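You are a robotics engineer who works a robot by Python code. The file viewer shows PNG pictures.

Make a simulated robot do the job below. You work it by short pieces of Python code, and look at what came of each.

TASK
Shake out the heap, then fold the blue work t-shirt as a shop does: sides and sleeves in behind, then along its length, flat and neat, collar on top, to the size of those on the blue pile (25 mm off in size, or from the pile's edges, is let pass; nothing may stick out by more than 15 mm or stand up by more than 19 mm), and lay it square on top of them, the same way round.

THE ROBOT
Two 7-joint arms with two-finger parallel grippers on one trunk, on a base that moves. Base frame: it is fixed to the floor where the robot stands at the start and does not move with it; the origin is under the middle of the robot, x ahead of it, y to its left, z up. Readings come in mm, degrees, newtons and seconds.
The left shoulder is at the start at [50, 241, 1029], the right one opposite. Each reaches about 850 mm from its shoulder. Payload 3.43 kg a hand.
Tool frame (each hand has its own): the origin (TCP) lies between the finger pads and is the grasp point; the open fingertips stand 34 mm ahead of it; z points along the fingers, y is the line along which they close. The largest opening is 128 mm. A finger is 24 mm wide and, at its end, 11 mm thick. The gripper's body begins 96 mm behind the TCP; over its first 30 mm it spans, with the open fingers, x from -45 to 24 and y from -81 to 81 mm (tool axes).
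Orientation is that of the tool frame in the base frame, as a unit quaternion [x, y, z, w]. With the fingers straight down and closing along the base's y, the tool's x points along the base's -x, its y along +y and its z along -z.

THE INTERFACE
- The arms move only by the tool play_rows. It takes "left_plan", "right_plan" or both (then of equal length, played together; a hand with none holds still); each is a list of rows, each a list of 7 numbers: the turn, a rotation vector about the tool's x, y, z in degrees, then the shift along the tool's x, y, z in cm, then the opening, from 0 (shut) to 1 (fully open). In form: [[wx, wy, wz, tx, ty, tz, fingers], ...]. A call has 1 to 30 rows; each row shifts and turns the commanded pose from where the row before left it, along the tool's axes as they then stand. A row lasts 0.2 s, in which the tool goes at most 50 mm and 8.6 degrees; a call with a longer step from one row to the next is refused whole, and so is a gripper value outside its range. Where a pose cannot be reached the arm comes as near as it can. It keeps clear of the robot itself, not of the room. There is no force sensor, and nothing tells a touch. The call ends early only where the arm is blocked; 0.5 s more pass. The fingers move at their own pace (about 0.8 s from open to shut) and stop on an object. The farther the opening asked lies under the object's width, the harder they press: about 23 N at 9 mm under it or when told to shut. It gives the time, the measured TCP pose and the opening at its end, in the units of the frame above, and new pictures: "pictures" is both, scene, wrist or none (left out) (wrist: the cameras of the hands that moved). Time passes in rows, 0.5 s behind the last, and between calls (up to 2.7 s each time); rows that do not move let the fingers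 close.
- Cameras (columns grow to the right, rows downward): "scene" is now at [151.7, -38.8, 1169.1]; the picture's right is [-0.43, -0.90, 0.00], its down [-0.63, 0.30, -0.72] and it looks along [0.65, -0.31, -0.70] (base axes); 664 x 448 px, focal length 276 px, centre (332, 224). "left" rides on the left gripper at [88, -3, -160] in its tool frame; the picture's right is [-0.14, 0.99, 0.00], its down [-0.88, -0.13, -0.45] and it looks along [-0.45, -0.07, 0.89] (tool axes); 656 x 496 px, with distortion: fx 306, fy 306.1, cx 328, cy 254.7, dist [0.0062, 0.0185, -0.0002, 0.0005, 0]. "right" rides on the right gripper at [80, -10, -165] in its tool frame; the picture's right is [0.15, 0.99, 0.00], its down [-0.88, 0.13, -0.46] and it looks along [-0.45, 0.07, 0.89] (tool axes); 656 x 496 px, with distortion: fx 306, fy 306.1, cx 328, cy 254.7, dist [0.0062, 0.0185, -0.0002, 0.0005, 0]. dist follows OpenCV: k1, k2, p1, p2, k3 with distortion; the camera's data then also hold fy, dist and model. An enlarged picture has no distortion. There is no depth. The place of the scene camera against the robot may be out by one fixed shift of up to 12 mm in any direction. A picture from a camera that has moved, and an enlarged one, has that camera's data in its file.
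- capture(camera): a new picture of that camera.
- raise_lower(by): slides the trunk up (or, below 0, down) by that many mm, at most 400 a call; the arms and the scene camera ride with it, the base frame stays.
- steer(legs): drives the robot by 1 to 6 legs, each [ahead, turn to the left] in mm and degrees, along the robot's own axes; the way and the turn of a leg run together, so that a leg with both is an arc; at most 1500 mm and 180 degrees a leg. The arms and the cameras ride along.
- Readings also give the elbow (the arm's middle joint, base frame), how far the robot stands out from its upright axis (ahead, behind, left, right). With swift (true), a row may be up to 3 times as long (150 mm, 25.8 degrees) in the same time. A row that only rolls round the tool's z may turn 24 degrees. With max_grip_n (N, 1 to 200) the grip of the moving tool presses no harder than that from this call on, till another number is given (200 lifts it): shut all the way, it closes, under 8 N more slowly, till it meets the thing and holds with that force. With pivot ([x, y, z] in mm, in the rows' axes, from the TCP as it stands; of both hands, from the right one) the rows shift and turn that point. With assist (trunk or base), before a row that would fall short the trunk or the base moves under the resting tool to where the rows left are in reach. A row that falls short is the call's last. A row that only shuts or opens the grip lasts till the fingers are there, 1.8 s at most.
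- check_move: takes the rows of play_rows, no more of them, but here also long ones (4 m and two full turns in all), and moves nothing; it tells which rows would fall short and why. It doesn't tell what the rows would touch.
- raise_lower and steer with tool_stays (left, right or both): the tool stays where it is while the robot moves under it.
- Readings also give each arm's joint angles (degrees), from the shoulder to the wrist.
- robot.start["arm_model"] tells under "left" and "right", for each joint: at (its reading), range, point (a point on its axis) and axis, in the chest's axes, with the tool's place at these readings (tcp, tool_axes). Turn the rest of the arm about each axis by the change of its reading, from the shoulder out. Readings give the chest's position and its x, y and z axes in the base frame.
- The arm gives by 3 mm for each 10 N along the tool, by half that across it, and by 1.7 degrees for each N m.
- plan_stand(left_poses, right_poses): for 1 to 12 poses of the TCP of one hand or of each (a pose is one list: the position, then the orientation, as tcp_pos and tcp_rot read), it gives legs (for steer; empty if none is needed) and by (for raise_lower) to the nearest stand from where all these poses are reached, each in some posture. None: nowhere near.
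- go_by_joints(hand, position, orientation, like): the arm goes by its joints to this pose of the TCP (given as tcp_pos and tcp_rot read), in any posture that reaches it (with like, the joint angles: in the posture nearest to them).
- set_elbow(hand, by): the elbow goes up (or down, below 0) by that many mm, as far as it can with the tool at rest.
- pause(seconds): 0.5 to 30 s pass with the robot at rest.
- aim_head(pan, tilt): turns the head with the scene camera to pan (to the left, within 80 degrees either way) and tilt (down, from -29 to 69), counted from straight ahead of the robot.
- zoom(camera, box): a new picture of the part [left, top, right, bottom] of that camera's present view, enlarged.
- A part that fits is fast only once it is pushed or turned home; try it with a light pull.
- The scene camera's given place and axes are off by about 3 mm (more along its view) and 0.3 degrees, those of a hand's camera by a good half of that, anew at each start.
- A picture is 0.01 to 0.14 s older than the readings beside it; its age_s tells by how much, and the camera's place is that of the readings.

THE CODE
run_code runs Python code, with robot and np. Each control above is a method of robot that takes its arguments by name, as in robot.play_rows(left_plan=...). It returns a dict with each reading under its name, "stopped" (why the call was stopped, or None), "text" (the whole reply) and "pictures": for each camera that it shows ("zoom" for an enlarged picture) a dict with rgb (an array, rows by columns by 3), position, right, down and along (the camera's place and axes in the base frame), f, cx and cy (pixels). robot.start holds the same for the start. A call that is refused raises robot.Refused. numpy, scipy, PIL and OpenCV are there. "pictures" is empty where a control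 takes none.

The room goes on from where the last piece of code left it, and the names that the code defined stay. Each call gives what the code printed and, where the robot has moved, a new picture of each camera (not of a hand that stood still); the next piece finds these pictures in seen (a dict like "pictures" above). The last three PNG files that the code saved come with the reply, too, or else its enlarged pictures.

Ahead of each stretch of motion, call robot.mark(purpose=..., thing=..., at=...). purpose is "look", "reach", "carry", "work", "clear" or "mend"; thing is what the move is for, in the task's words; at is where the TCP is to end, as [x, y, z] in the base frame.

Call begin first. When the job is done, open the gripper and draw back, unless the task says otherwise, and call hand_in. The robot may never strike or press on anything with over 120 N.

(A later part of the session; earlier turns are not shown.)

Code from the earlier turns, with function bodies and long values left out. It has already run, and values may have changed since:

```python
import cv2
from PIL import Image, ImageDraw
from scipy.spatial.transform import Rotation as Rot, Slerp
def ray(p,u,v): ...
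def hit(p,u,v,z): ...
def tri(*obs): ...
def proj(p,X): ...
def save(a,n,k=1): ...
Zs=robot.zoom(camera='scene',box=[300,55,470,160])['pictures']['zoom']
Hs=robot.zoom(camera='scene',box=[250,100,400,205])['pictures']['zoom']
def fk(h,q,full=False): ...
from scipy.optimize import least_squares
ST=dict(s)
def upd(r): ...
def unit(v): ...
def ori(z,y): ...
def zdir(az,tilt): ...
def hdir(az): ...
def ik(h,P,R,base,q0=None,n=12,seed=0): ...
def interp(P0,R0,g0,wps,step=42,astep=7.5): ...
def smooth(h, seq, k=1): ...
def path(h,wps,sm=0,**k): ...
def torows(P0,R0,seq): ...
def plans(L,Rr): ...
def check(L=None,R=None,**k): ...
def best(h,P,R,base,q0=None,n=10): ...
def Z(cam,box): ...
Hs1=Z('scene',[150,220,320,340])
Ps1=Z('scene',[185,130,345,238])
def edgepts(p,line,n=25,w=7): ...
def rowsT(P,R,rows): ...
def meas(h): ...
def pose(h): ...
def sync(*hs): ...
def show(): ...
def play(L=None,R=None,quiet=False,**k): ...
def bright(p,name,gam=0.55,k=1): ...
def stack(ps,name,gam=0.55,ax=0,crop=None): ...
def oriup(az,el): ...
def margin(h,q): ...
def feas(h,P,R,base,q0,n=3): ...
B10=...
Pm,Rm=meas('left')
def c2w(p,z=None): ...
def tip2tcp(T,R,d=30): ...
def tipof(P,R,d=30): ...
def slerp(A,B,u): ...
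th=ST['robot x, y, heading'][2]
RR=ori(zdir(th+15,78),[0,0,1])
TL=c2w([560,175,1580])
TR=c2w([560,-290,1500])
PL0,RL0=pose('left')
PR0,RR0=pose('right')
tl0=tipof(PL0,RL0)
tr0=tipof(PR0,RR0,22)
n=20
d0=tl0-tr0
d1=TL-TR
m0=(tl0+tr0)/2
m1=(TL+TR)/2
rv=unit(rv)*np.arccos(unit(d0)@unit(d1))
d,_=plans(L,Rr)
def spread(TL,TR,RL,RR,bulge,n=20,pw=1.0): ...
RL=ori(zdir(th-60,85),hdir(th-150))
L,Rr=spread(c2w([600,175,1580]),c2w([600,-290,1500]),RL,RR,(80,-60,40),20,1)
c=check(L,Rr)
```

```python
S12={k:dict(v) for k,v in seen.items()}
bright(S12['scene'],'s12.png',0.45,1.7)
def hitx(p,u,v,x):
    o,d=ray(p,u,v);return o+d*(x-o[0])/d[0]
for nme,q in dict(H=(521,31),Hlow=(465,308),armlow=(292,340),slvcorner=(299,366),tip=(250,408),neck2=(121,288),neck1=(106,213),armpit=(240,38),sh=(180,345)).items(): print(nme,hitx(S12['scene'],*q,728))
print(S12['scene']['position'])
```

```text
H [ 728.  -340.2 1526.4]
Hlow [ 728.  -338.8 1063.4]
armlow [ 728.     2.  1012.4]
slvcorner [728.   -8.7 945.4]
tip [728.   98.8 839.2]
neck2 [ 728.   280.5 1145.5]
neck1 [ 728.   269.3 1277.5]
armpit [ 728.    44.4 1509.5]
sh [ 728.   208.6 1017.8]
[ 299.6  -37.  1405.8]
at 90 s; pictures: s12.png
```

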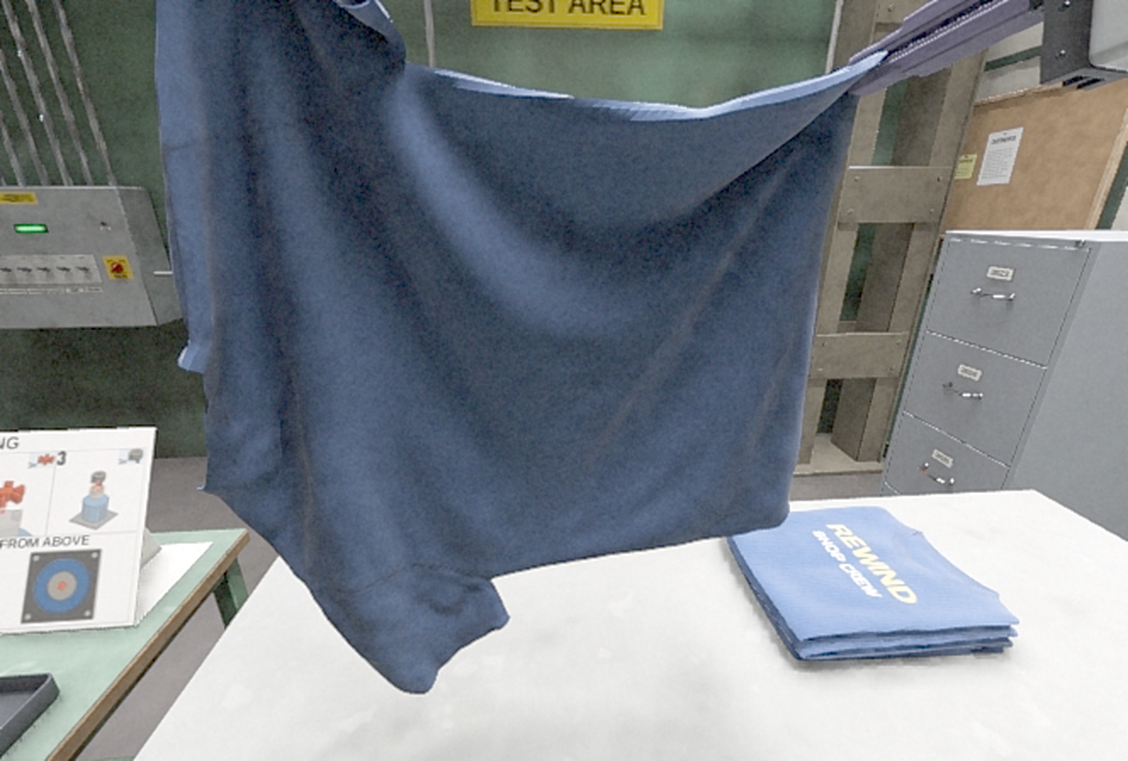

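```python
RL=ori(zdir(-68,85),hdir(-158));RR=ori(zdir(18,72),[0,0,1])
TL=np.array([640,140,1600.]);TR=np.array([640,-324,1468.])
L=path('left',[dict(p=tip2tcp(TL,RL),R=RL,n=5)]);Rr=path('right',[dict(p=tip2tcp(TR,RR,22),R=RR,n=5)])
offs=[(0,0,0),(55,0,10),(-55,0,-30),(55,0,10),(-55,0,-30),(55,0,10),(-30,0,-20),(0,0,0),(0,0,0),(0,0,0)]
L+=[(L[4][0]+o,RL,0) for o in np.array(offs)];Rr+=[(Rr[4][0]+o,RR,0) for o in np.array(offs)]
c=check(L,Rr)
if 'every row' in c['text']:
    robot.mark(purpose='work',thing='shake out the blue work t-shirt',at=L[-1][0].tolist())
    r=play(L,Rr,swift=True)
```

```text
every row is in reach
left rows 15 err [-0.1  1.3 -0.5] deg 0.0
right rows 15 err [ 0.1  0.2 -0.4] deg 0.3
left [ 628.7  169.  1602.1] z [0.37, -0.92, -0.09] y [-0.93, -0.37, 0.0] w 2.7 q [145.6, 42.1, -108.1, 51.2, -6.1, 70.1, -42.8] elb [319.0, 407.0, 1420.0]
right [ 620.2 -330.3 1474.4] z [0.9, 0.3, -0.31] y [0.29, 0.1, 0.95] w 3.2 q [148.9, 67.4, -95.7, 100.8, -82.2, 65.2, -66.9] elb [247.0, -548.0, 1340.0]
t 106.0 base [122.8, -26.0, -0.2] chest [125.7, -27.6, 1223.7] head [-5.0, 20.1]
at 106 s; pictures: scene, right, left
```

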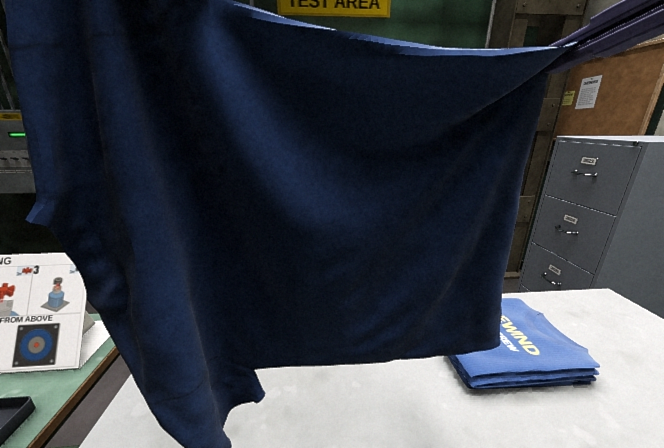

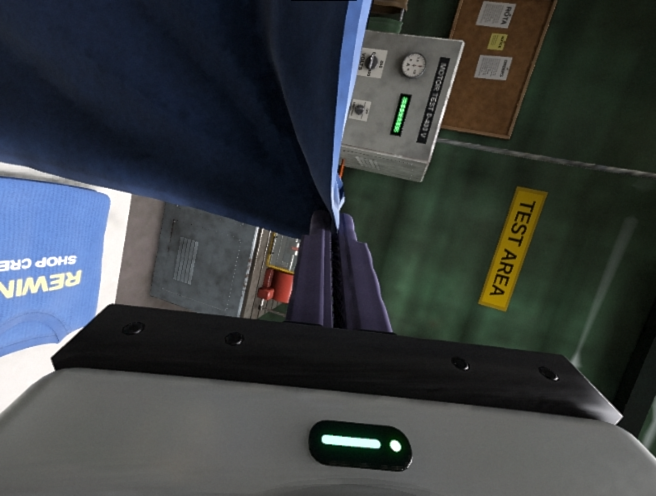

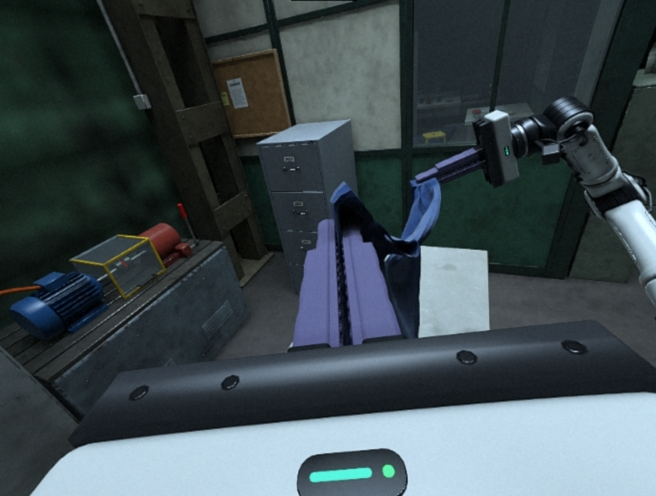

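```python
robot.mark(purpose='carry',thing='blue work t-shirt: lay it face down on the table',at=[700,-330,1100])
r=upd(robot.steer(legs=[[-100,0]]));sync();print(ST['robot x, y, heading'])
def two(wps,step=40,sm=1):
    """wps: (tipL,RL,tipR,RR) -> synchronous paths"""
    Lw=[];Rw=[];pl,rl=pose('left');pr,rr=pose('right')
    for w in wps:
        a=tip2tcp(w[0],w[1]);b=tip2tcp(w[2],w[3],22);st=w[4] if len(w)>4 else step
        n=int(np.ceil(max(np.linalg.norm(a-pl)/st,np.linalg.norm(b-pr)/st,np.degrees((rl.inv()*w[1]).magnitude())/7.5,np.degrees((rr.inv()*w[3]).magnitude())/7.5,1)))
        Lw.append(dict(p=a,R=w[1],n=n));Rw.append(dict(p=b,R=w[3],n=n));pl,rl,pr,rr=a,w[1],b,w[3]
    return path('left',Lw,sm=sm),path('right',Rw,sm=sm)
def oL(az,tilt,roll=0): return ori(zdir(az,tilt),hdir(az-90))*Rot.from_euler('z',roll,degrees=True)
def oR(az,tilt): z=zdir(az,tilt);return ori(z,np.cross(z,hdir(az+90)))
yL,yR=142,-328
W=[([410,yL,1570],oL(-75,85),[410,yR,1438],oR(25,72)),
   ([405,yL,1370],oL(-75,80),[405,yR,1238],oR(25,62)),
   ([560,yL,1290],oL(-68,75),[535,yR,1160],oR(15,58)),
   ([690,yL,1240],oL(-55,70),[655,yR,1112],oR(8,58))]
L,Rr=two(W,step=36);print(len(L))
c=check(L,Rr)
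```

```text
[29.4, -26.3, 0.2]
19
every row is in reach
at 108 s; pictures: scene, right, left
```

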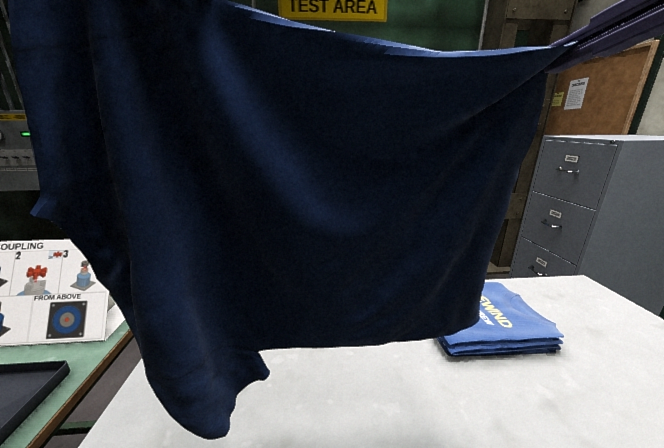

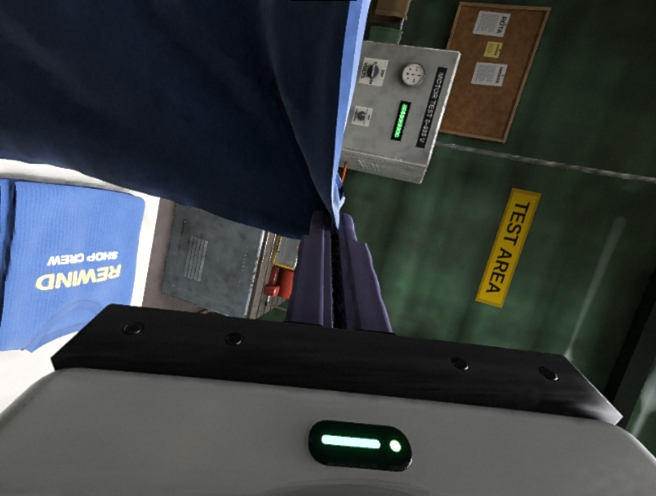

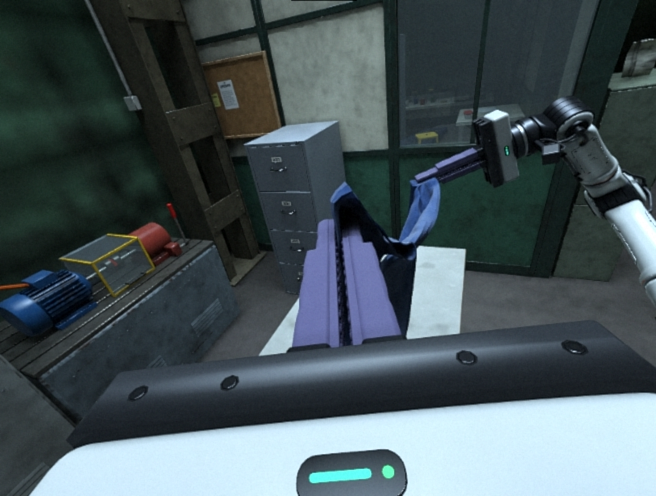

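```python
W=[([395,yL,1590],oL(-75,85),[395,yR,1458],oR(25,74),22),
   ([390,yL,1370],oL(-75,80),[390,yR,1238],oR(25,62),32),
   ([560,yL,1290],oL(-68,75),[535,yR,1160],oR(15,58),32),
   ([690,yL,1240],oL(-55,70),[655,yR,1112],oR(8,58),32)]
L,Rr=two(W);print(len(L))
c=check(L,Rr)
if 'every row' in c['text']:
    robot.mark(purpose='carry',thing='blue work t-shirt: lay it face down on the table',at=L[-1][0].tolist())
    r=play(L,Rr)
    r=upd(robot.aim_head(pan=0,tilt=52))
```

```text
25
every row is in reach
left rows 25 err [ 0.3 -0.6 -0.6] deg 0.3
right rows 25 err [ 1.7  0.2 -0.9] deg 0.3
left [ 674.1  164.5 1249.7] z [0.54, -0.77, -0.34] y [-0.82, -0.57, 0.0] w 2.7 q [118.9, 51.5, -115.5, 77.9, -18.1, 38.6, -59.6] elb [264.0, 445.0, 1316.0]
right [ 638.2 -330.4 1122.8] z [0.84, 0.12, -0.53] y [0.53, 0.08, 0.85] w 3.2 q [112.1, 67.2, -111.7, 112.0, -127.6, 43.1, -33.5] elb [207.0, -547.0, 1268.0]
t 118.0 base [29.0, -26.3, 0.2] chest [28.2, -27.3, 1223.6] head [-5.0, 20.1]
at 120 s; pictures: scene, right, left
```

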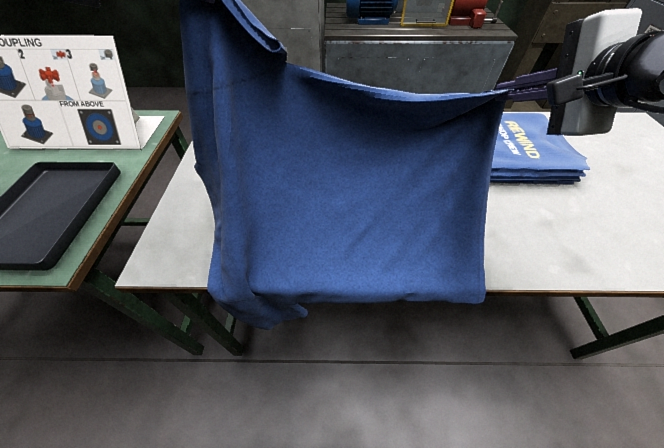

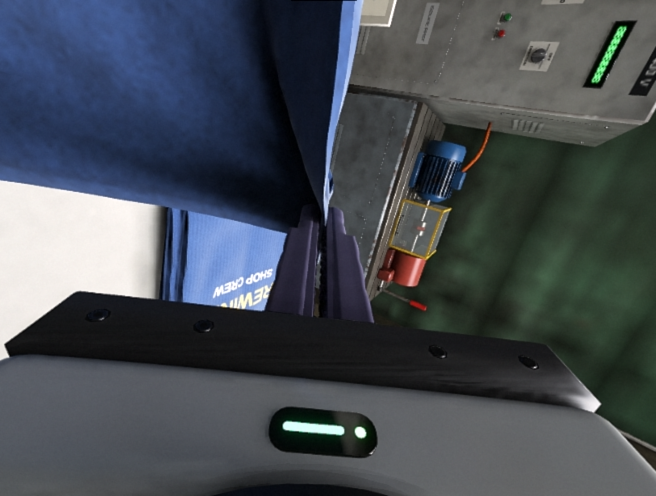

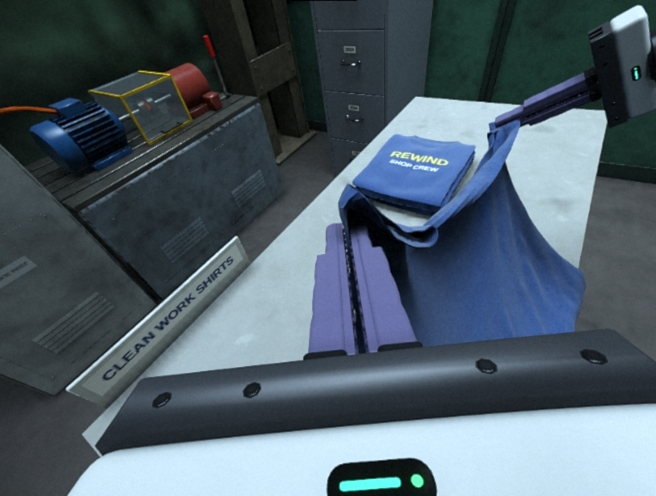

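```python
r=upd(robot.steer(legs=[[140,0]]));sync();show()
S13={'scene':r['pictures']['scene']}
def ortho(p,z,xr=(380,1120),yr=(-460,400),k=1.0,gam=0.6,name=None,grid=True,marks=()):
    xs=np.arange(xr[1],xr[0],-1/k);ys=np.arange(yr[1],yr[0],-1/k)
    X,Y=np.meshgrid(xs,ys,indexing='ij');uv,dz=proj(p,np.stack([X.ravel(),Y.ravel(),np.full(X.size,z)],1))
    uv=uv-0.5;uv[dz<=0]=-99
    im=cv2.remap(p['rgb'],uv[:,0].reshape(X.shape).astype(np.float32),uv[:,1].reshape(X.shape).astype(np.float32),cv2.INTER_CUBIC)
    im=(255*(im/255.)**gam).astype(np.uint8).copy()
    px=lambda x,y:(int(round((yr[1]-y)*k)),int(round((xr[1]-x)*k)))
    if grid:
        for x in range(int(np.ceil(xr[0]/50)*50),xr[1],50):
            for y in range(int(np.ceil(yr[0]/50)*50),yr[1],50):
                cv2.drawMarker(im,px(x,y),(255,60,60),cv2.MARKER_CROSS,7 if(x%100==0 and y%100==0) else 3,1)
            if x%100==0: cv2.putText(im,str(x),(2,px(x,0)[1]+4),0,0.42,(255,0,0),1)
        for y in range(int(np.ceil(yr[0]/100)*100),yr[1],100): cv2.putText(im,str(y),(px(0,y)[0]-14,12),0,0.42,(255,0,0),1)
    for m in marks: cv2.drawMarker(im,px(*m[:2]),(0,255,0),cv2.MARKER_TILTED_CROSS,9,1)
    if name: Image.fromarray(im).save(name)
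    return im
Z13=Z('scene',[100,100,564,412]);ortho(Z13,803,name='o13.png');bright(Z13,'z13.png',0.6,1.4)
```

```text
left [ 811.   162.8 1250.2] z [0.54, -0.77, -0.34] y [-0.82, -0.57, -0.0] w 2.7 q [119.1, 51.7, -115.7, 78.5, -18.4, 37.8, -59.4] elb [401.0, 445.0, 1316.0]
right [ 774.3 -331.6 1123. ] z [0.84, 0.12, -0.53] y [0.52, 0.08, 0.85] w 3.2 q [111.8, 67.4, -111.6, 112.3, -128.8, 42.9, -32.8] elb [343.0, -549.0, 1267.0]
t 121.4 base [163.5, -30.0, 0.2] chest [165.0, -27.8, 1223.6] head [0.0, 52.0]
at 122 s; pictures: scene, right, left, o13.png, z13.png
```

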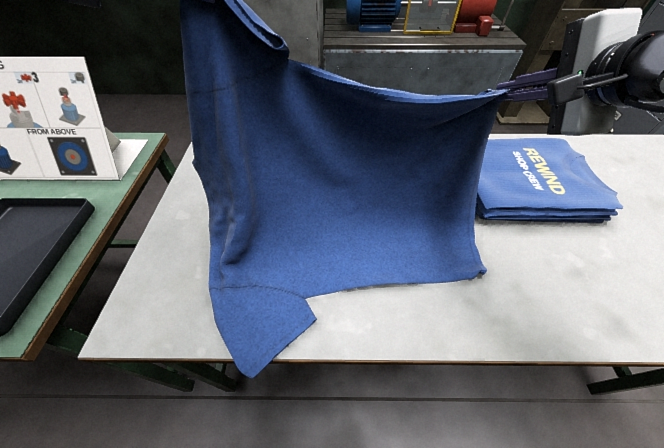

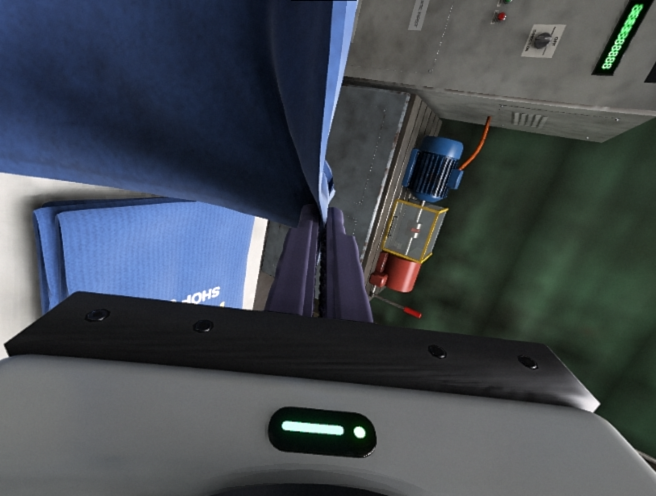

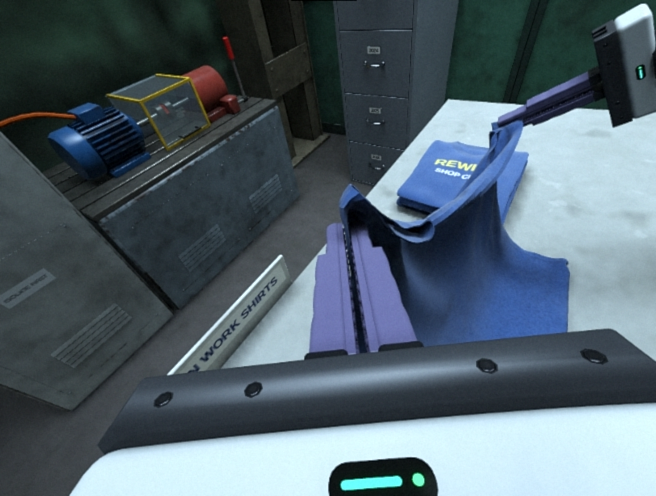

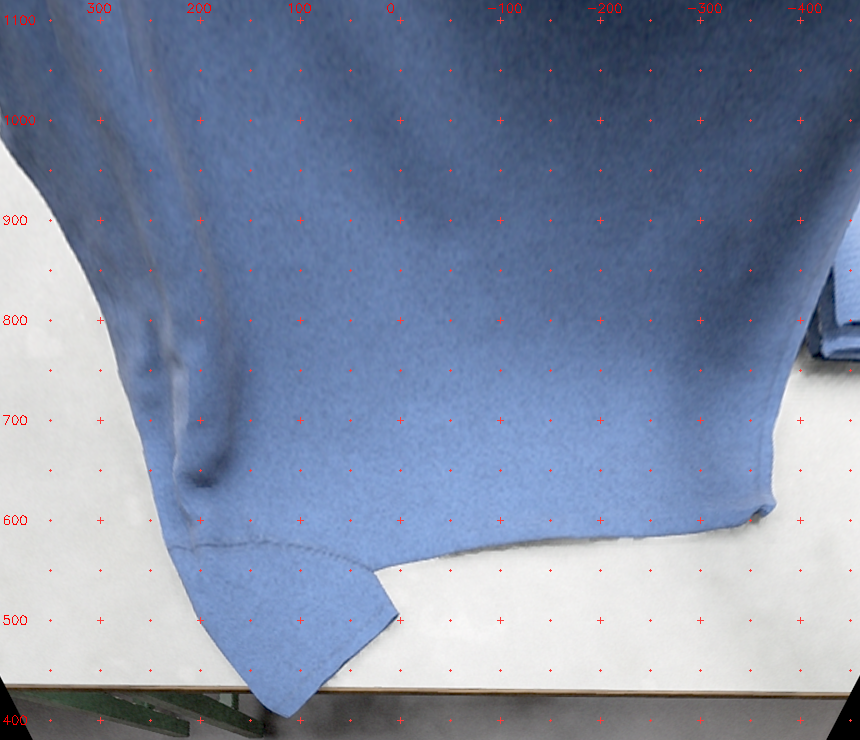

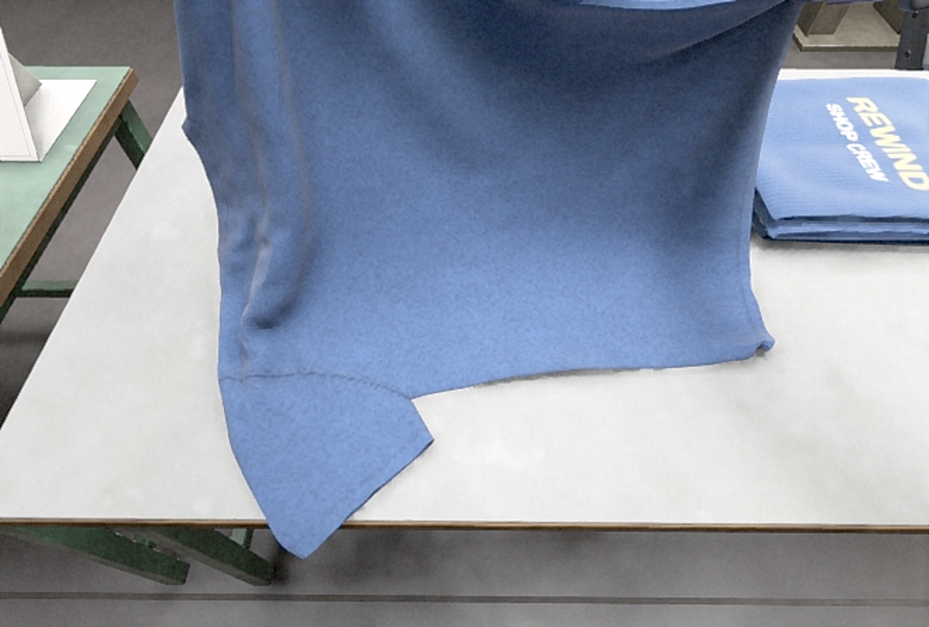

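```python
robot.mark(purpose='carry',thing='blue work t-shirt: lay it face down on the table',at=[975,175,1030])
r=upd(robot.steer(legs=[[85,0]],tool_stays='both'));sync();show()
W=[([925,146,1135],oL(-52,70),[895,-331,1005],oR(0,57),28),
   ([985,150,1035],oL(-50,66),[965,-329,915],oR(-5,54),28)]
L,Rr=two(W);print(len(L))
c=check(L,Rr)
if 'every row' in c['text']:
    r=play(L,Rr)
    Z14=Z('scene',[70,110,594,448]);ortho(Z14,803,name='o14.png');bright(Z14,'z14.png',0.6,1.4)
```

```text
left [ 809.3  163.2 1249.3] z [0.54, -0.77, -0.34] y [-0.82, -0.57, -0.0] w 2.7 q [130.8, 64.9, -122.2, 101.0, -28.7, 31.7, -48.2] elb [417.0, 486.0, 1311.0]
right [ 772.2 -331.5 1122.8] z [0.84, 0.12, -0.53] y [0.52, 0.08, 0.85] w 3.2 q [112.8, 81.0, -109.0, 130.7, -131.6, 50.5, -31.6] elb [362.0, -573.0, 1244.0]
t 124.6 base [245.9, -27.9, -0.1] chest [248.1, -28.1, 1223.6] head [0.0, 52.0]
11
every row is in reach
left rows 11 err [-0.6 -0.9 -0.3] deg 0.4
right rows 11 err [-1.1  0.2 -0.1] deg 0.0
left [ 966.8  170.1 1046.9] z [0.59, -0.7, -0.4] y [-0.77, -0.64, 0.0] w 2.7 q [88.2, 41.2, -104.1, 58.8, -15.9, 32.9, -78.1] elb [544.0, 402.0, 1211.0]
right [ 946.2 -327.2  927.8] z [0.81, -0.07, -0.59] y [0.59, -0.05, 0.81] w 3.2 q [84.3, 43.3, -110.7, 82.0, -154.0, 39.5, -3.3] elb [534.0, -469.0, 1193.0]
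t 127.7 base [245.8, -27.9, -0.1] chest [247.6, -28.1, 1224.2] head [0.0, 52.0]
at 128 s; pictures: scene, right, left, o14.png, z14.png
```

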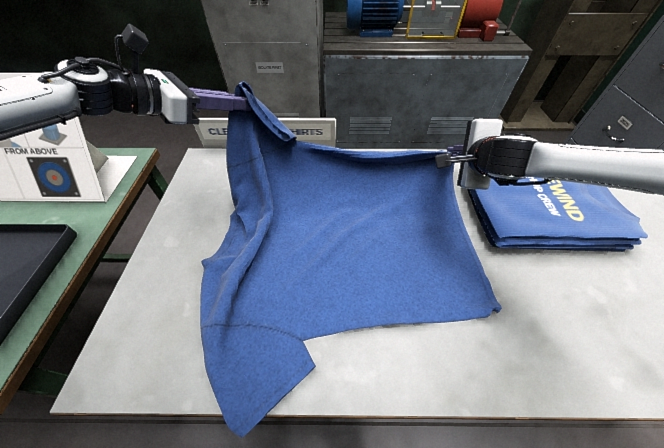

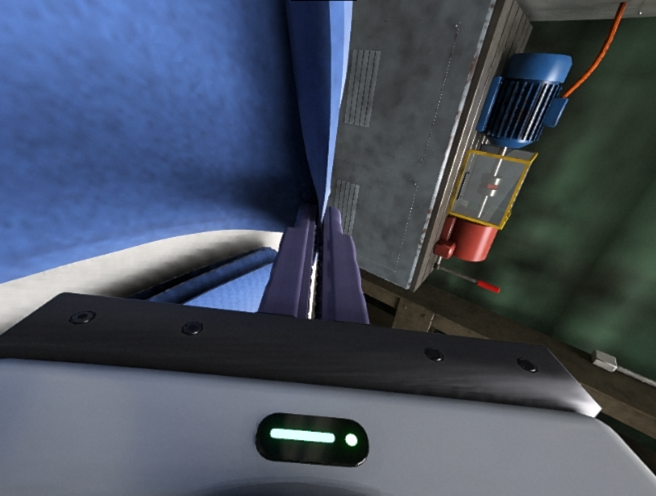

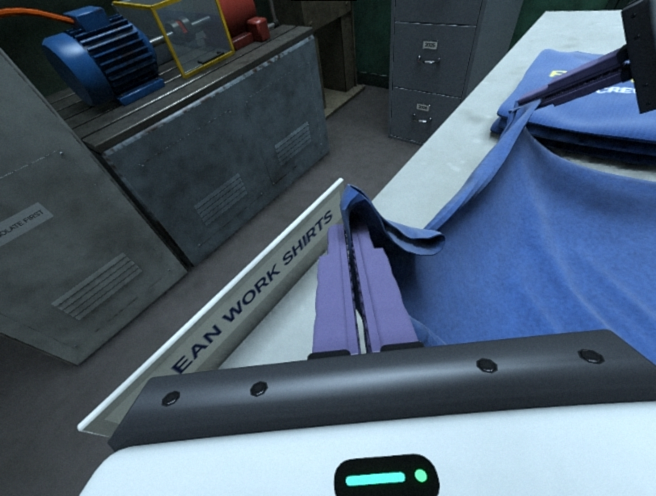

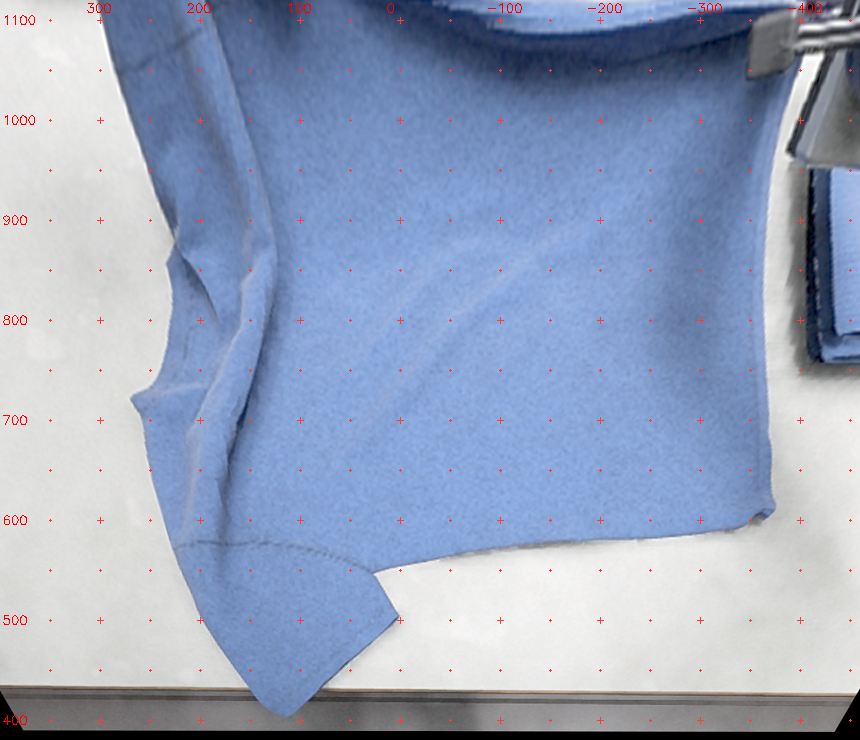

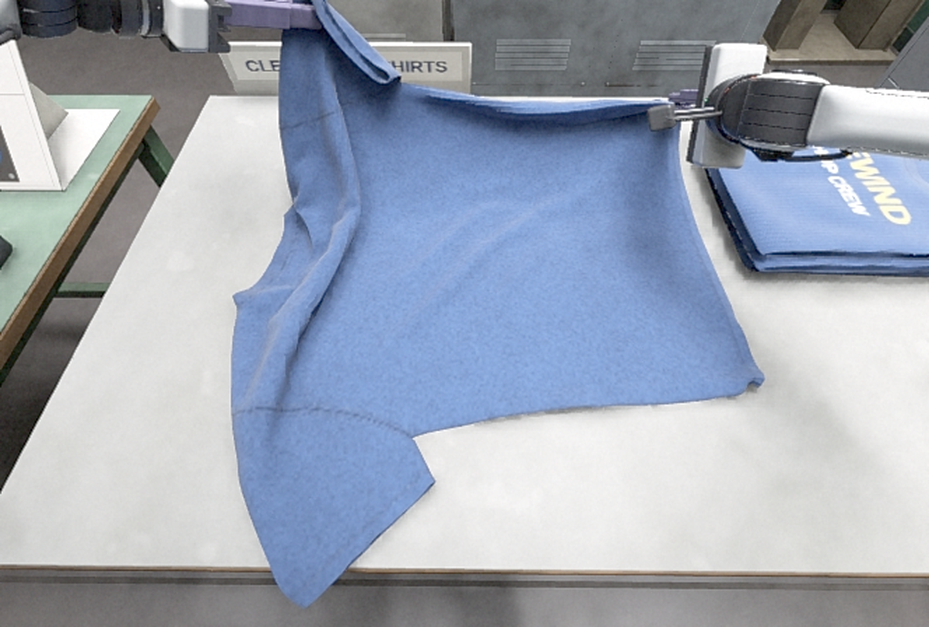

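```python
obs=[(Hs,(397,396),np.array([548.6,-246.1,819.7]),0),(Hs,(416,426),np.array([542.6,-252,803.]),0),
     (Hs1,(421,358),np.array([548.6,-246.1,819.7]),-25),(Hs1,(444,373),np.array([542.6,-252,803.]),-25),
     (B10,(323,286),Pm+Rm.apply([-12,22.8,34]),-25),(B10,(385,299),Pm+Rm.apply([12,22.8,34]),-25)]
def res(sv):
    o_=[]
    for p,uv,X,th_ in obs:
        o,d=ray(p,*uv);o=o+Rot.from_euler('z',th_,degrees=True).apply(sv);o_+=list(np.cross(X-o,d))
    return np.r_[o_,sv*0.1]
f=least_squares(res,np.zeros(3));print(f.x,res(f.x)[:-3].reshape(-1,3),res(np.zeros(3))[:-3].reshape(-1,3))
S14={k:dict(v) for k,v in seen.items()}
P14=Z('scene',[460,170,660,265]);bright(P14,'p14.png',0.7,1.5)
C14=Z('scene',[170,70,340,350]);bright(C14,'c14.png',0.6,2)
PL14=Z('left',[480,30,656,170]);bright(PL14,'pl14.png',0.7,1.3)
```

```text
[ 4.4  0.5 -2.4] [[ 0.9 -2.1  2.3]
 [-0.2 -2.2  1.1]
 [ 2.   0.6  1. ]
 [ 1.9  2.5  0.4]
 [-0.4  1.1 -0.8]
 [-2.6  0.9 -3.2]] [[-0.3 -1.1  0.3]
 [-1.4 -1.1 -0.9]
 [ 2.8  3.1  0.9]
 [ 2.6  5.1  0.2]
 [-0.   2.  -0.7]
 [-2.3  1.9 -3.3]]
at 128 s; pictures: p14.png, c14.png, pl14.png
```

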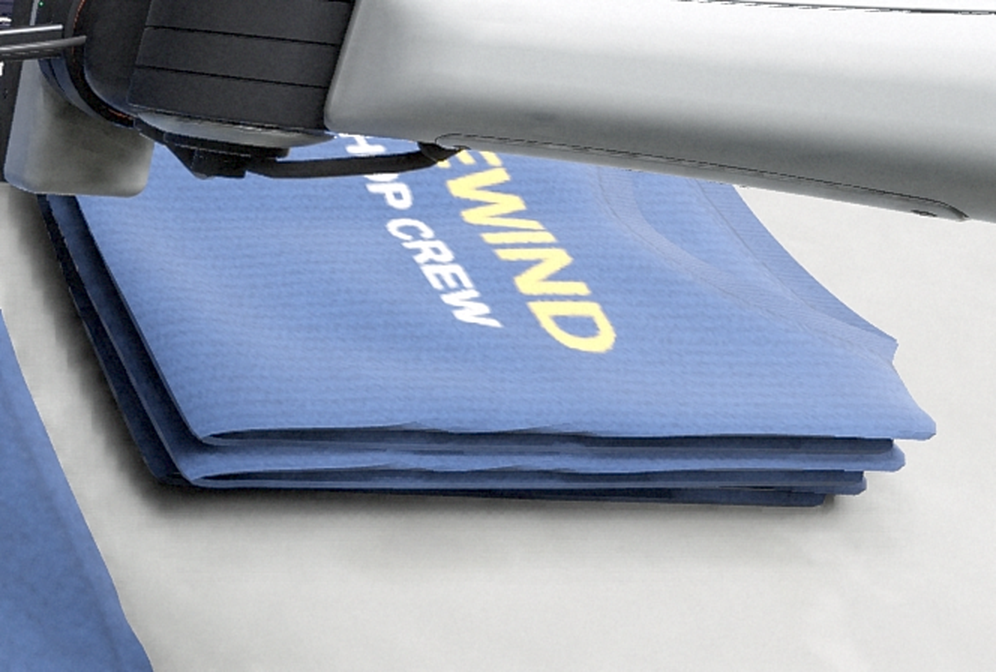

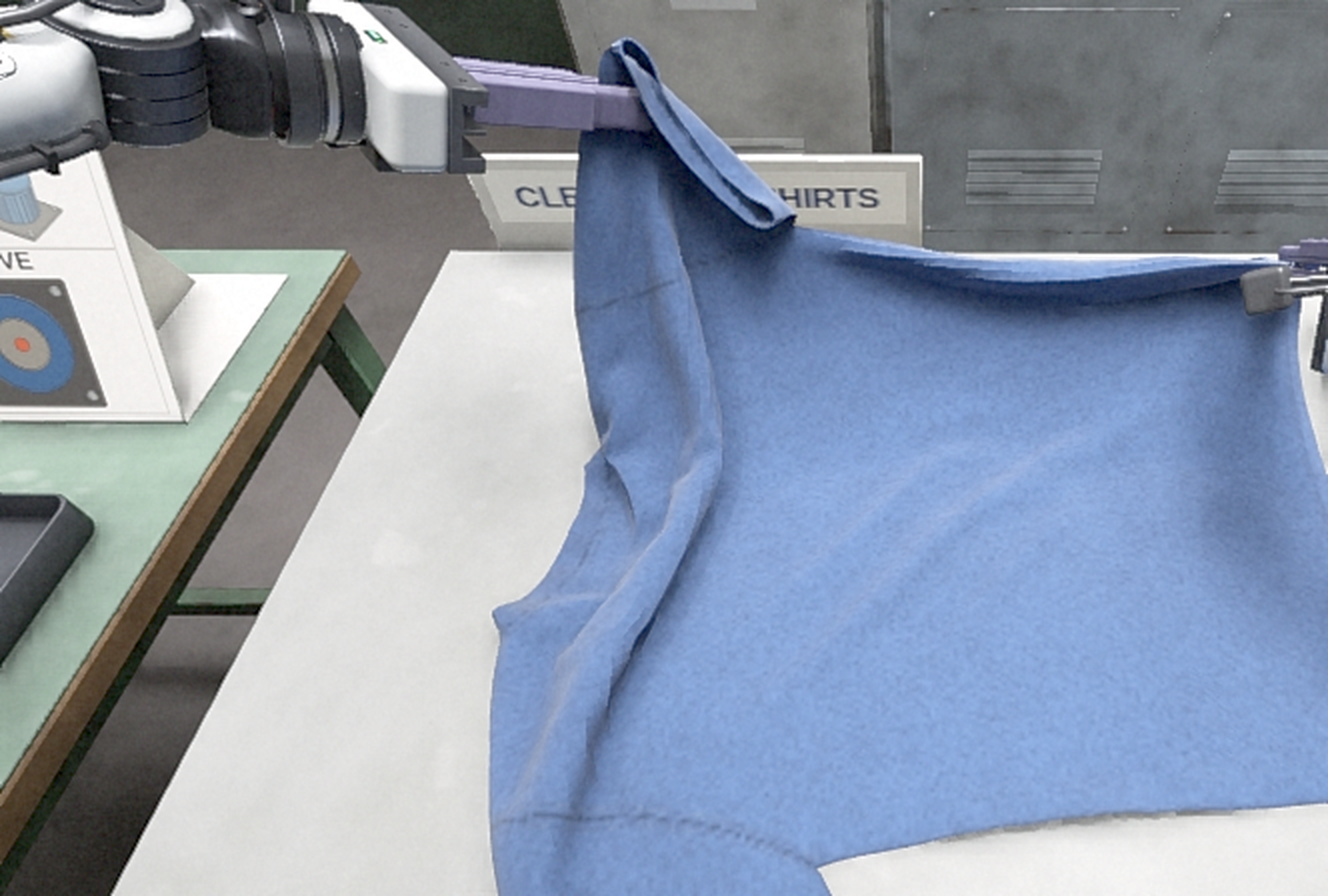

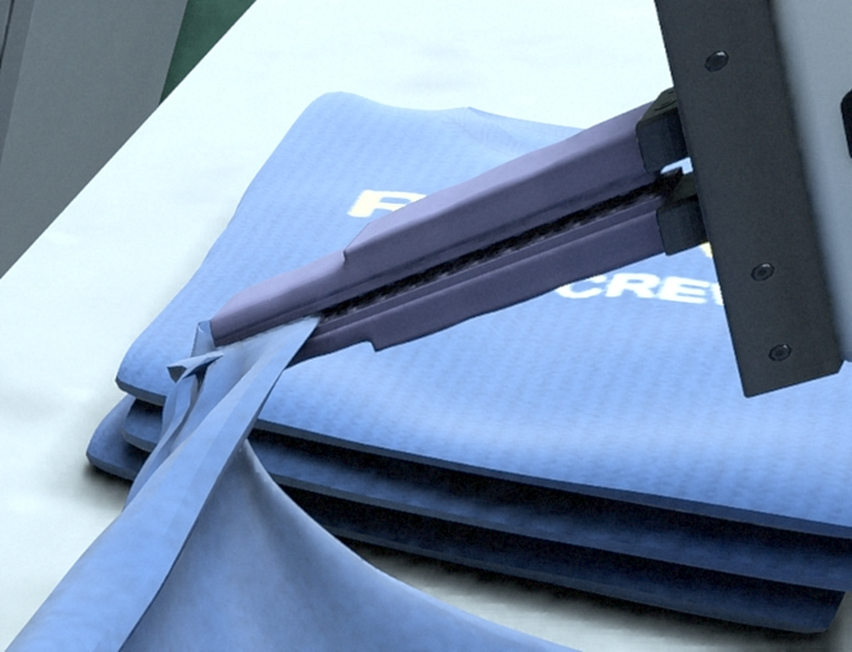

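```python
SH=np.array([4.4,0.5,-2.4])
def fix(p,th=None):
    q=dict(p);th=ST['robot x, y, heading'][2] if th is None else th
    q['position']=np.array(p['position'])+Rot.from_euler('z',th,degrees=True).apply(SH);return q
a,b,c_=fix(Ps1,-25),fix(Zs,0),fix(P14,0)
print('near fold',tri((a,281,378),(b,230,284),(c_,203/1.5,440/1.5)))
print('far fold',tri((a,59,215),(b,76,149),(PL14,117/1.3,380/1.3)))
print('near shoulder',tri((a,603,163),(b,603,200),(c_,935/1.5,432/1.5)))
print('near neck',tri((a,575,131),(b,580,183),(c_,896/1.5,342/1.5)))
print('far neck',tri((a,448,74),(PL14,470/1.3,108/1.3)))
print('far shoulder',tri((a,383,54),(PL14,335/1.3,93/1.3)))
for z in(852,858): print(z,[hit(a,*q,z) for q in[(281,378),(59,215),(383,54),(448,74),(575,131),(603,163)]])
print('bottom',hit(a,292,418,800),hit(c_,160/1.5,480/1.5,802),hit(c_,825/1.5,502/1.5,802))
im=ortho(a,856,xr=(700,1100),yr=(-800,-350),k=1.8,name='pile.png',gam=0.9)
```

```text
near fold (array([ 750.2, -397.5,  856.5]), [1.0, 0.6, 0.7])
far fold (array([1021.3, -403.7,  855.5]), [1.1, 3.8, 4.3])
near shoulder (array([ 750.4, -716.3,  859.4]), [0.9, 0.3, 0.6])
near neck (array([ 812.1, -754. ,  846. ]), [0.6, 0.8, 0.5])
far neck (array([ 959.3, -749.7,  844.6]), [2.8, 2.8])
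far shoulder (array([1019.9, -728.1,  852.9]), [2.3, 2.3])
852 [array([ 755.5, -401. ,  852. ]), array([1026.6, -406.8,  852. ]), array([1025.3, -732.2,  852. ]), array([ 953.7, -744.6,  852. ]), array([ 805. , -745.8,  852. ]), array([ 756.4, -724.3,  852. ])]
858 [array([ 749.5, -397.8,  858. ]), array([1017.5, -403.5,  858. ]), array([1016.2, -725. ,  858. ]), array([ 945.4, -737.3,  858. ]), array([ 798.5, -738.6,  858. ]), array([ 750.5, -717.2,  858. ])]
bottom [ 769.4 -408.5  800. ] [ 764.4 -408.4  802. ] [ 751.4 -717.   802. ]
at 128 s; pictures: pile.png
```

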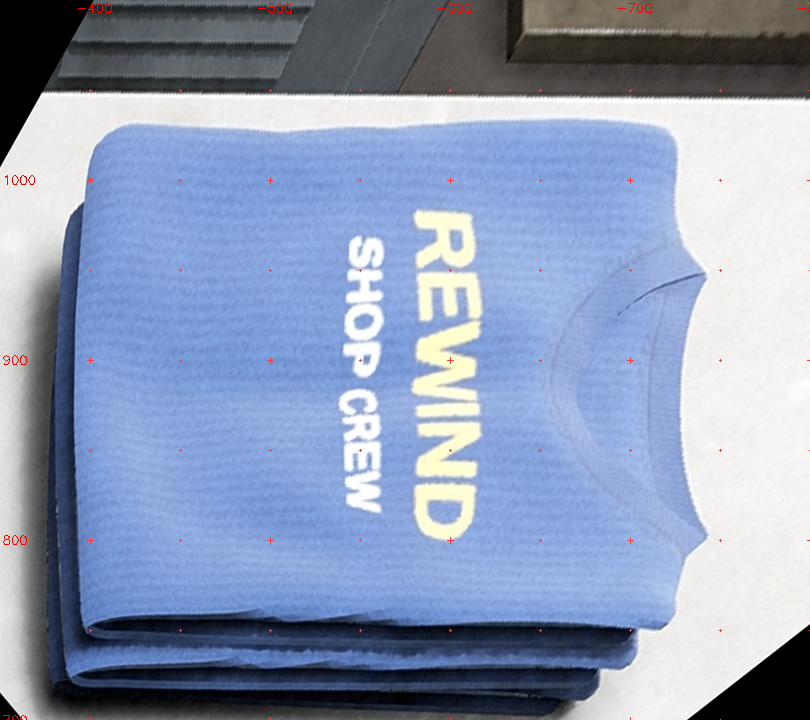

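```python
W=[([968,148,992],oL(-50,62,20),[968,-332,880],oR(-5,52),25),
   ([865,141,925],oL(-48,55,60),[946,-335,852],oR(-5,50),25),
   ([756,134,838],oL(-46,48,90),[917,-337,831],oR(-5,48),25)]
L,Rr=two(W);print(len(L))
c=check(L,Rr)
if 'every row' in c['text']:
    robot.mark(purpose='work',thing='fold the far side and sleeve of the blue work t-shirt in behind',at=L[-1][0].tolist())
    r=play(L,Rr)
    Z15=fix(Z('scene',[70,110,594,448]));ortho(Z15,805,name='o15.png');bright(Z15,'z15.png',0.6,1.4)
```

```text
15
every row is in reach
left rows 15 err [-0.7 -0.4  0.3] deg 0.2
right rows 15 err [-1.1 -0.2  0.2] deg 0.3
left [739.8 149.6 858.4] z [0.51, -0.54, -0.67] y [-0.47, 0.48, -0.74] w 2.7 q [99.7, 49.3, -146.4, 109.1, -34.4, -12.8, -146.3] elb [508.0, 441.0, 1243.0]
right [ 899.6 -335.8  845.9] z [0.74, -0.07, -0.67] y [0.66, -0.06, 0.75] w 3.2 q [77.3, 44.6, -112.6, 83.1, -158.0, 38.3, 1.1] elb [523.0, -474.0, 1165.0]
t 131.9 base [245.8, -27.9, -0.1] chest [247.8, -28.2, 1223.8] head [0.0, 52.0]
at 132 s; pictures: scene, right, left, o15.png, z15.png
```

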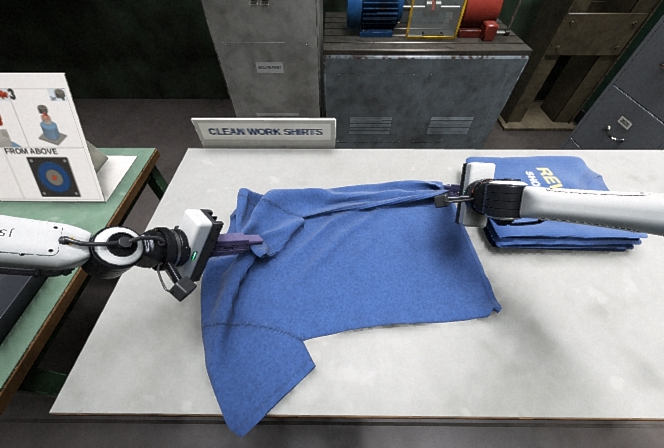

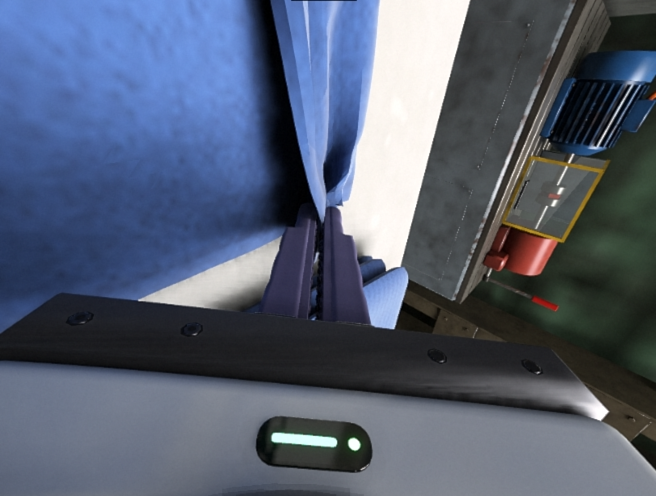

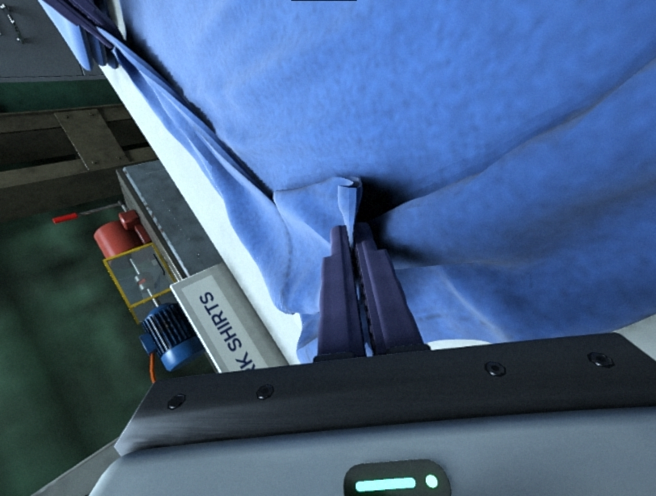

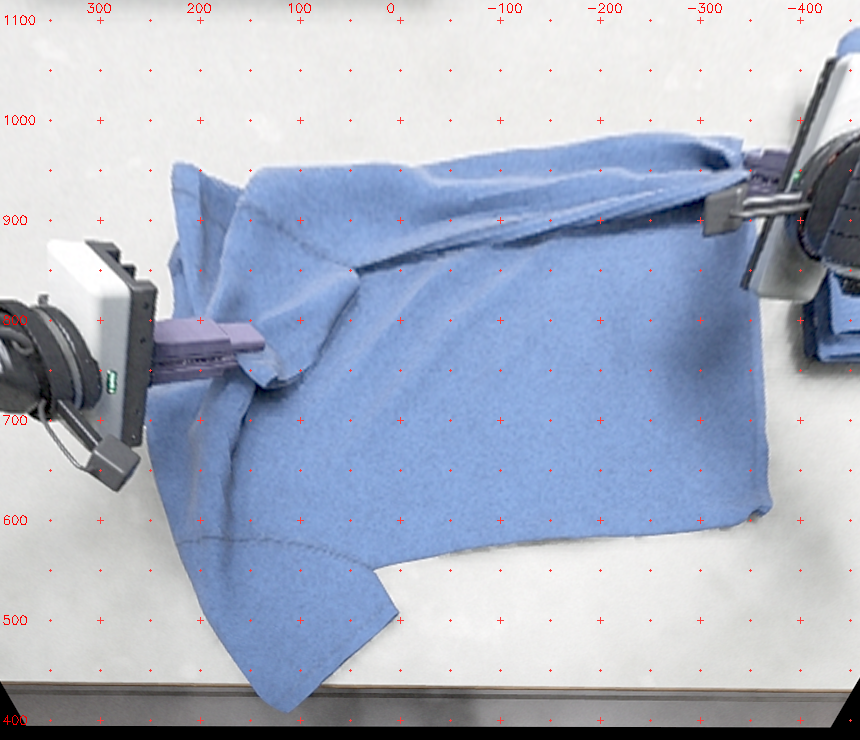

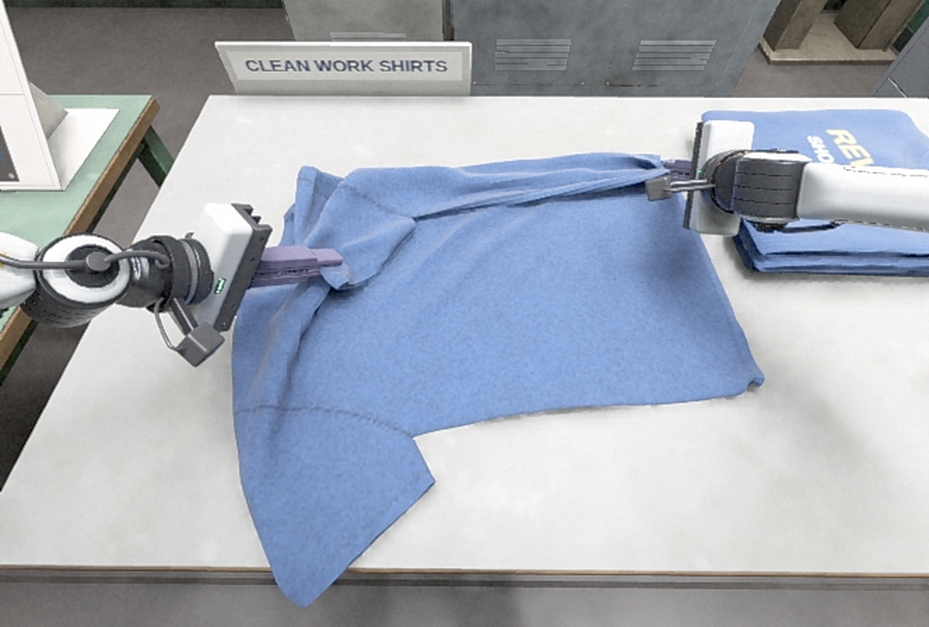

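```python
S15={k:dict(v) for k,v in seen.items()}
A15=fix(Z('scene',[195,165,335,290]));bright(A15,'a15.png',0.7,1.5)
B15=fix(Z('scene',[300,160,480,250]));bright(B15,'b15.png',0.7,1.5)
R15=Z('right',[180,0,480,280]);bright(R15,'r15.png',0.8,1.2)
```

```text
at 132 s; pictures: a15.png, b15.png, r15.png
```

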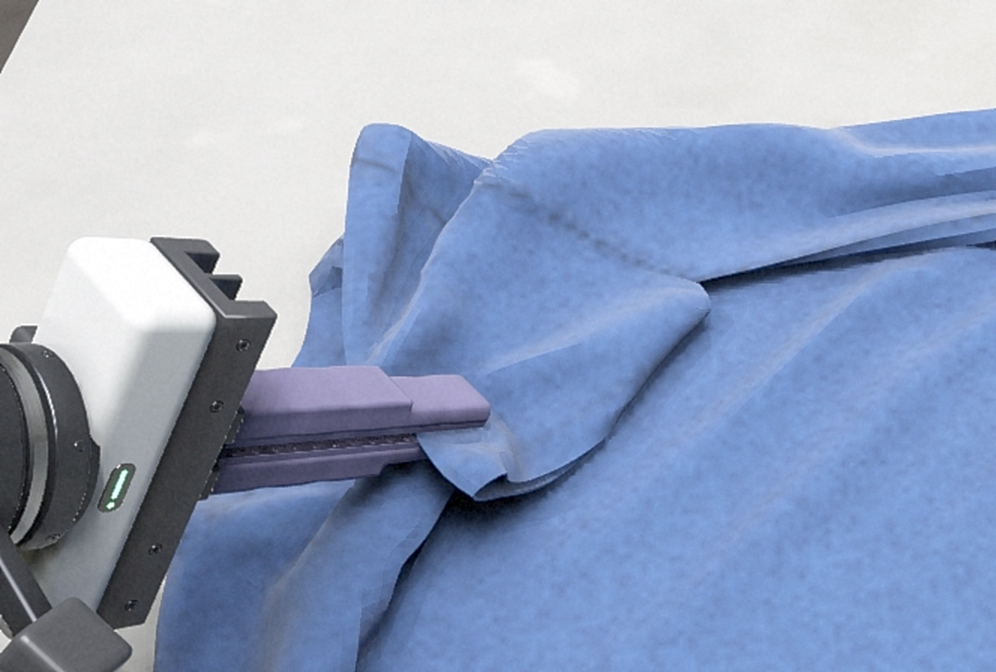

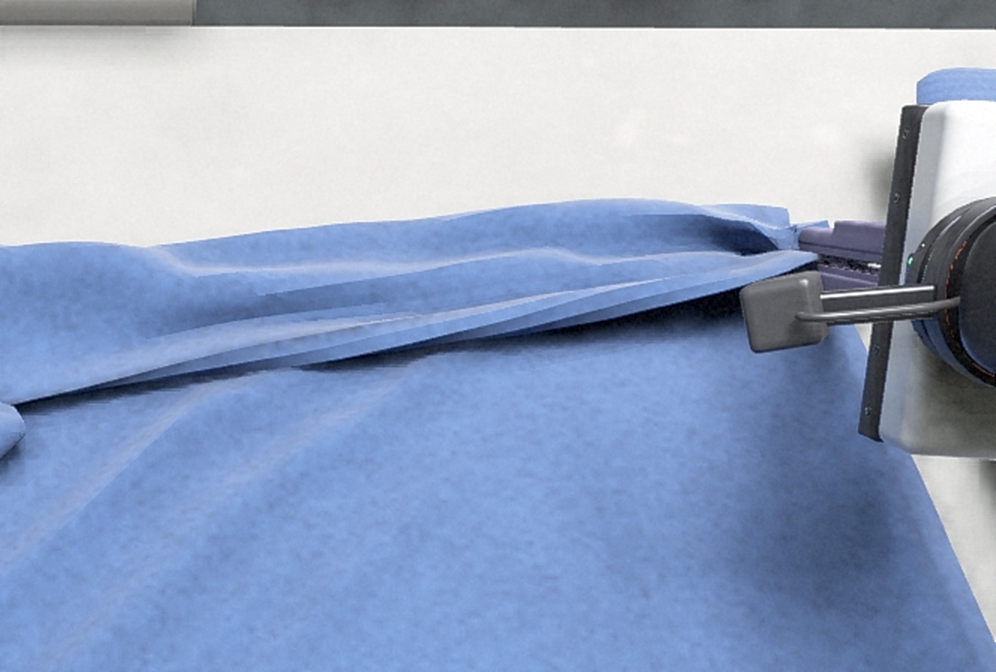

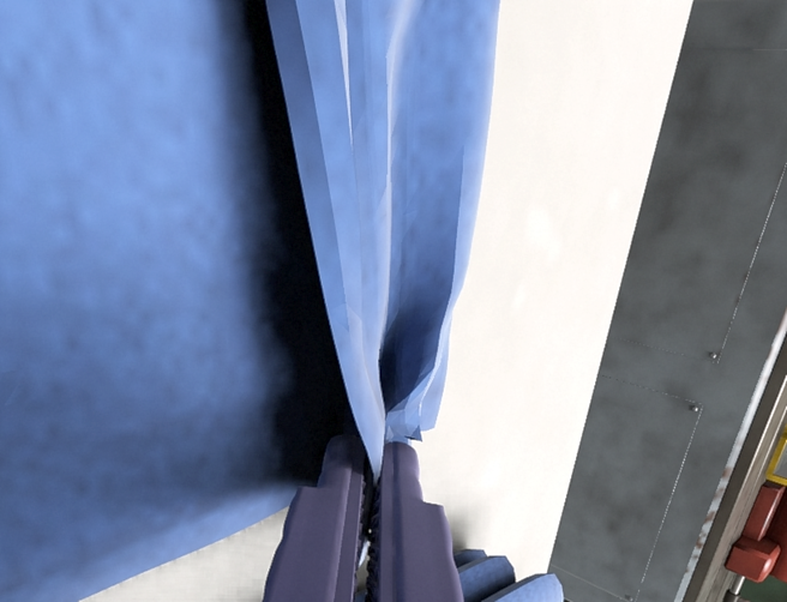

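```python
Pc,Rc=pose('left');zt=Rc.as_matrix()[:,2]
Rp=oL(-25,26,90)
L=path('left',[dict(p=Pc+[0,0,6],g=24/128,n=2),dict(p=Pc+[0,0,8]-12*zt,n=1),dict(p=Pc+[0,0,10]-58*zt,n=2),dict(p=tip2tcp([905,215,890],Rp,34),R=Rp,g=0.0,n=6)],sm=1)
c=check(L)
if 'every row' in c['text']:
    robot.mark(purpose='reach',thing='far shoulder of the blue work t-shirt, to smooth the pleat',at=tip2tcp([925,200,810],Rp,34).tolist())
    r=play(L)
    S16={k:dict(v) for k,v in seen.items()}
    A16=fix(Z('scene',[195,165,335,290]));bright(A16,'a16.png',0.7,1.2)
    L16=Z('left',[180,120,500,380]);bright(L16,'l16.png',0.8,1.2)
```

```text
left hand would fall short: row 5, 6, 7, 8, 9, 10, 11 (row 5: joint 3, 7 at its end (1 is at the shoulder); short by 17.0 mm and 0.0 degrees; another posture of the arm reaches the last pose; with assist the robot looks for a place from which the rows are in reach)
at 132 s; pictures: scene
```

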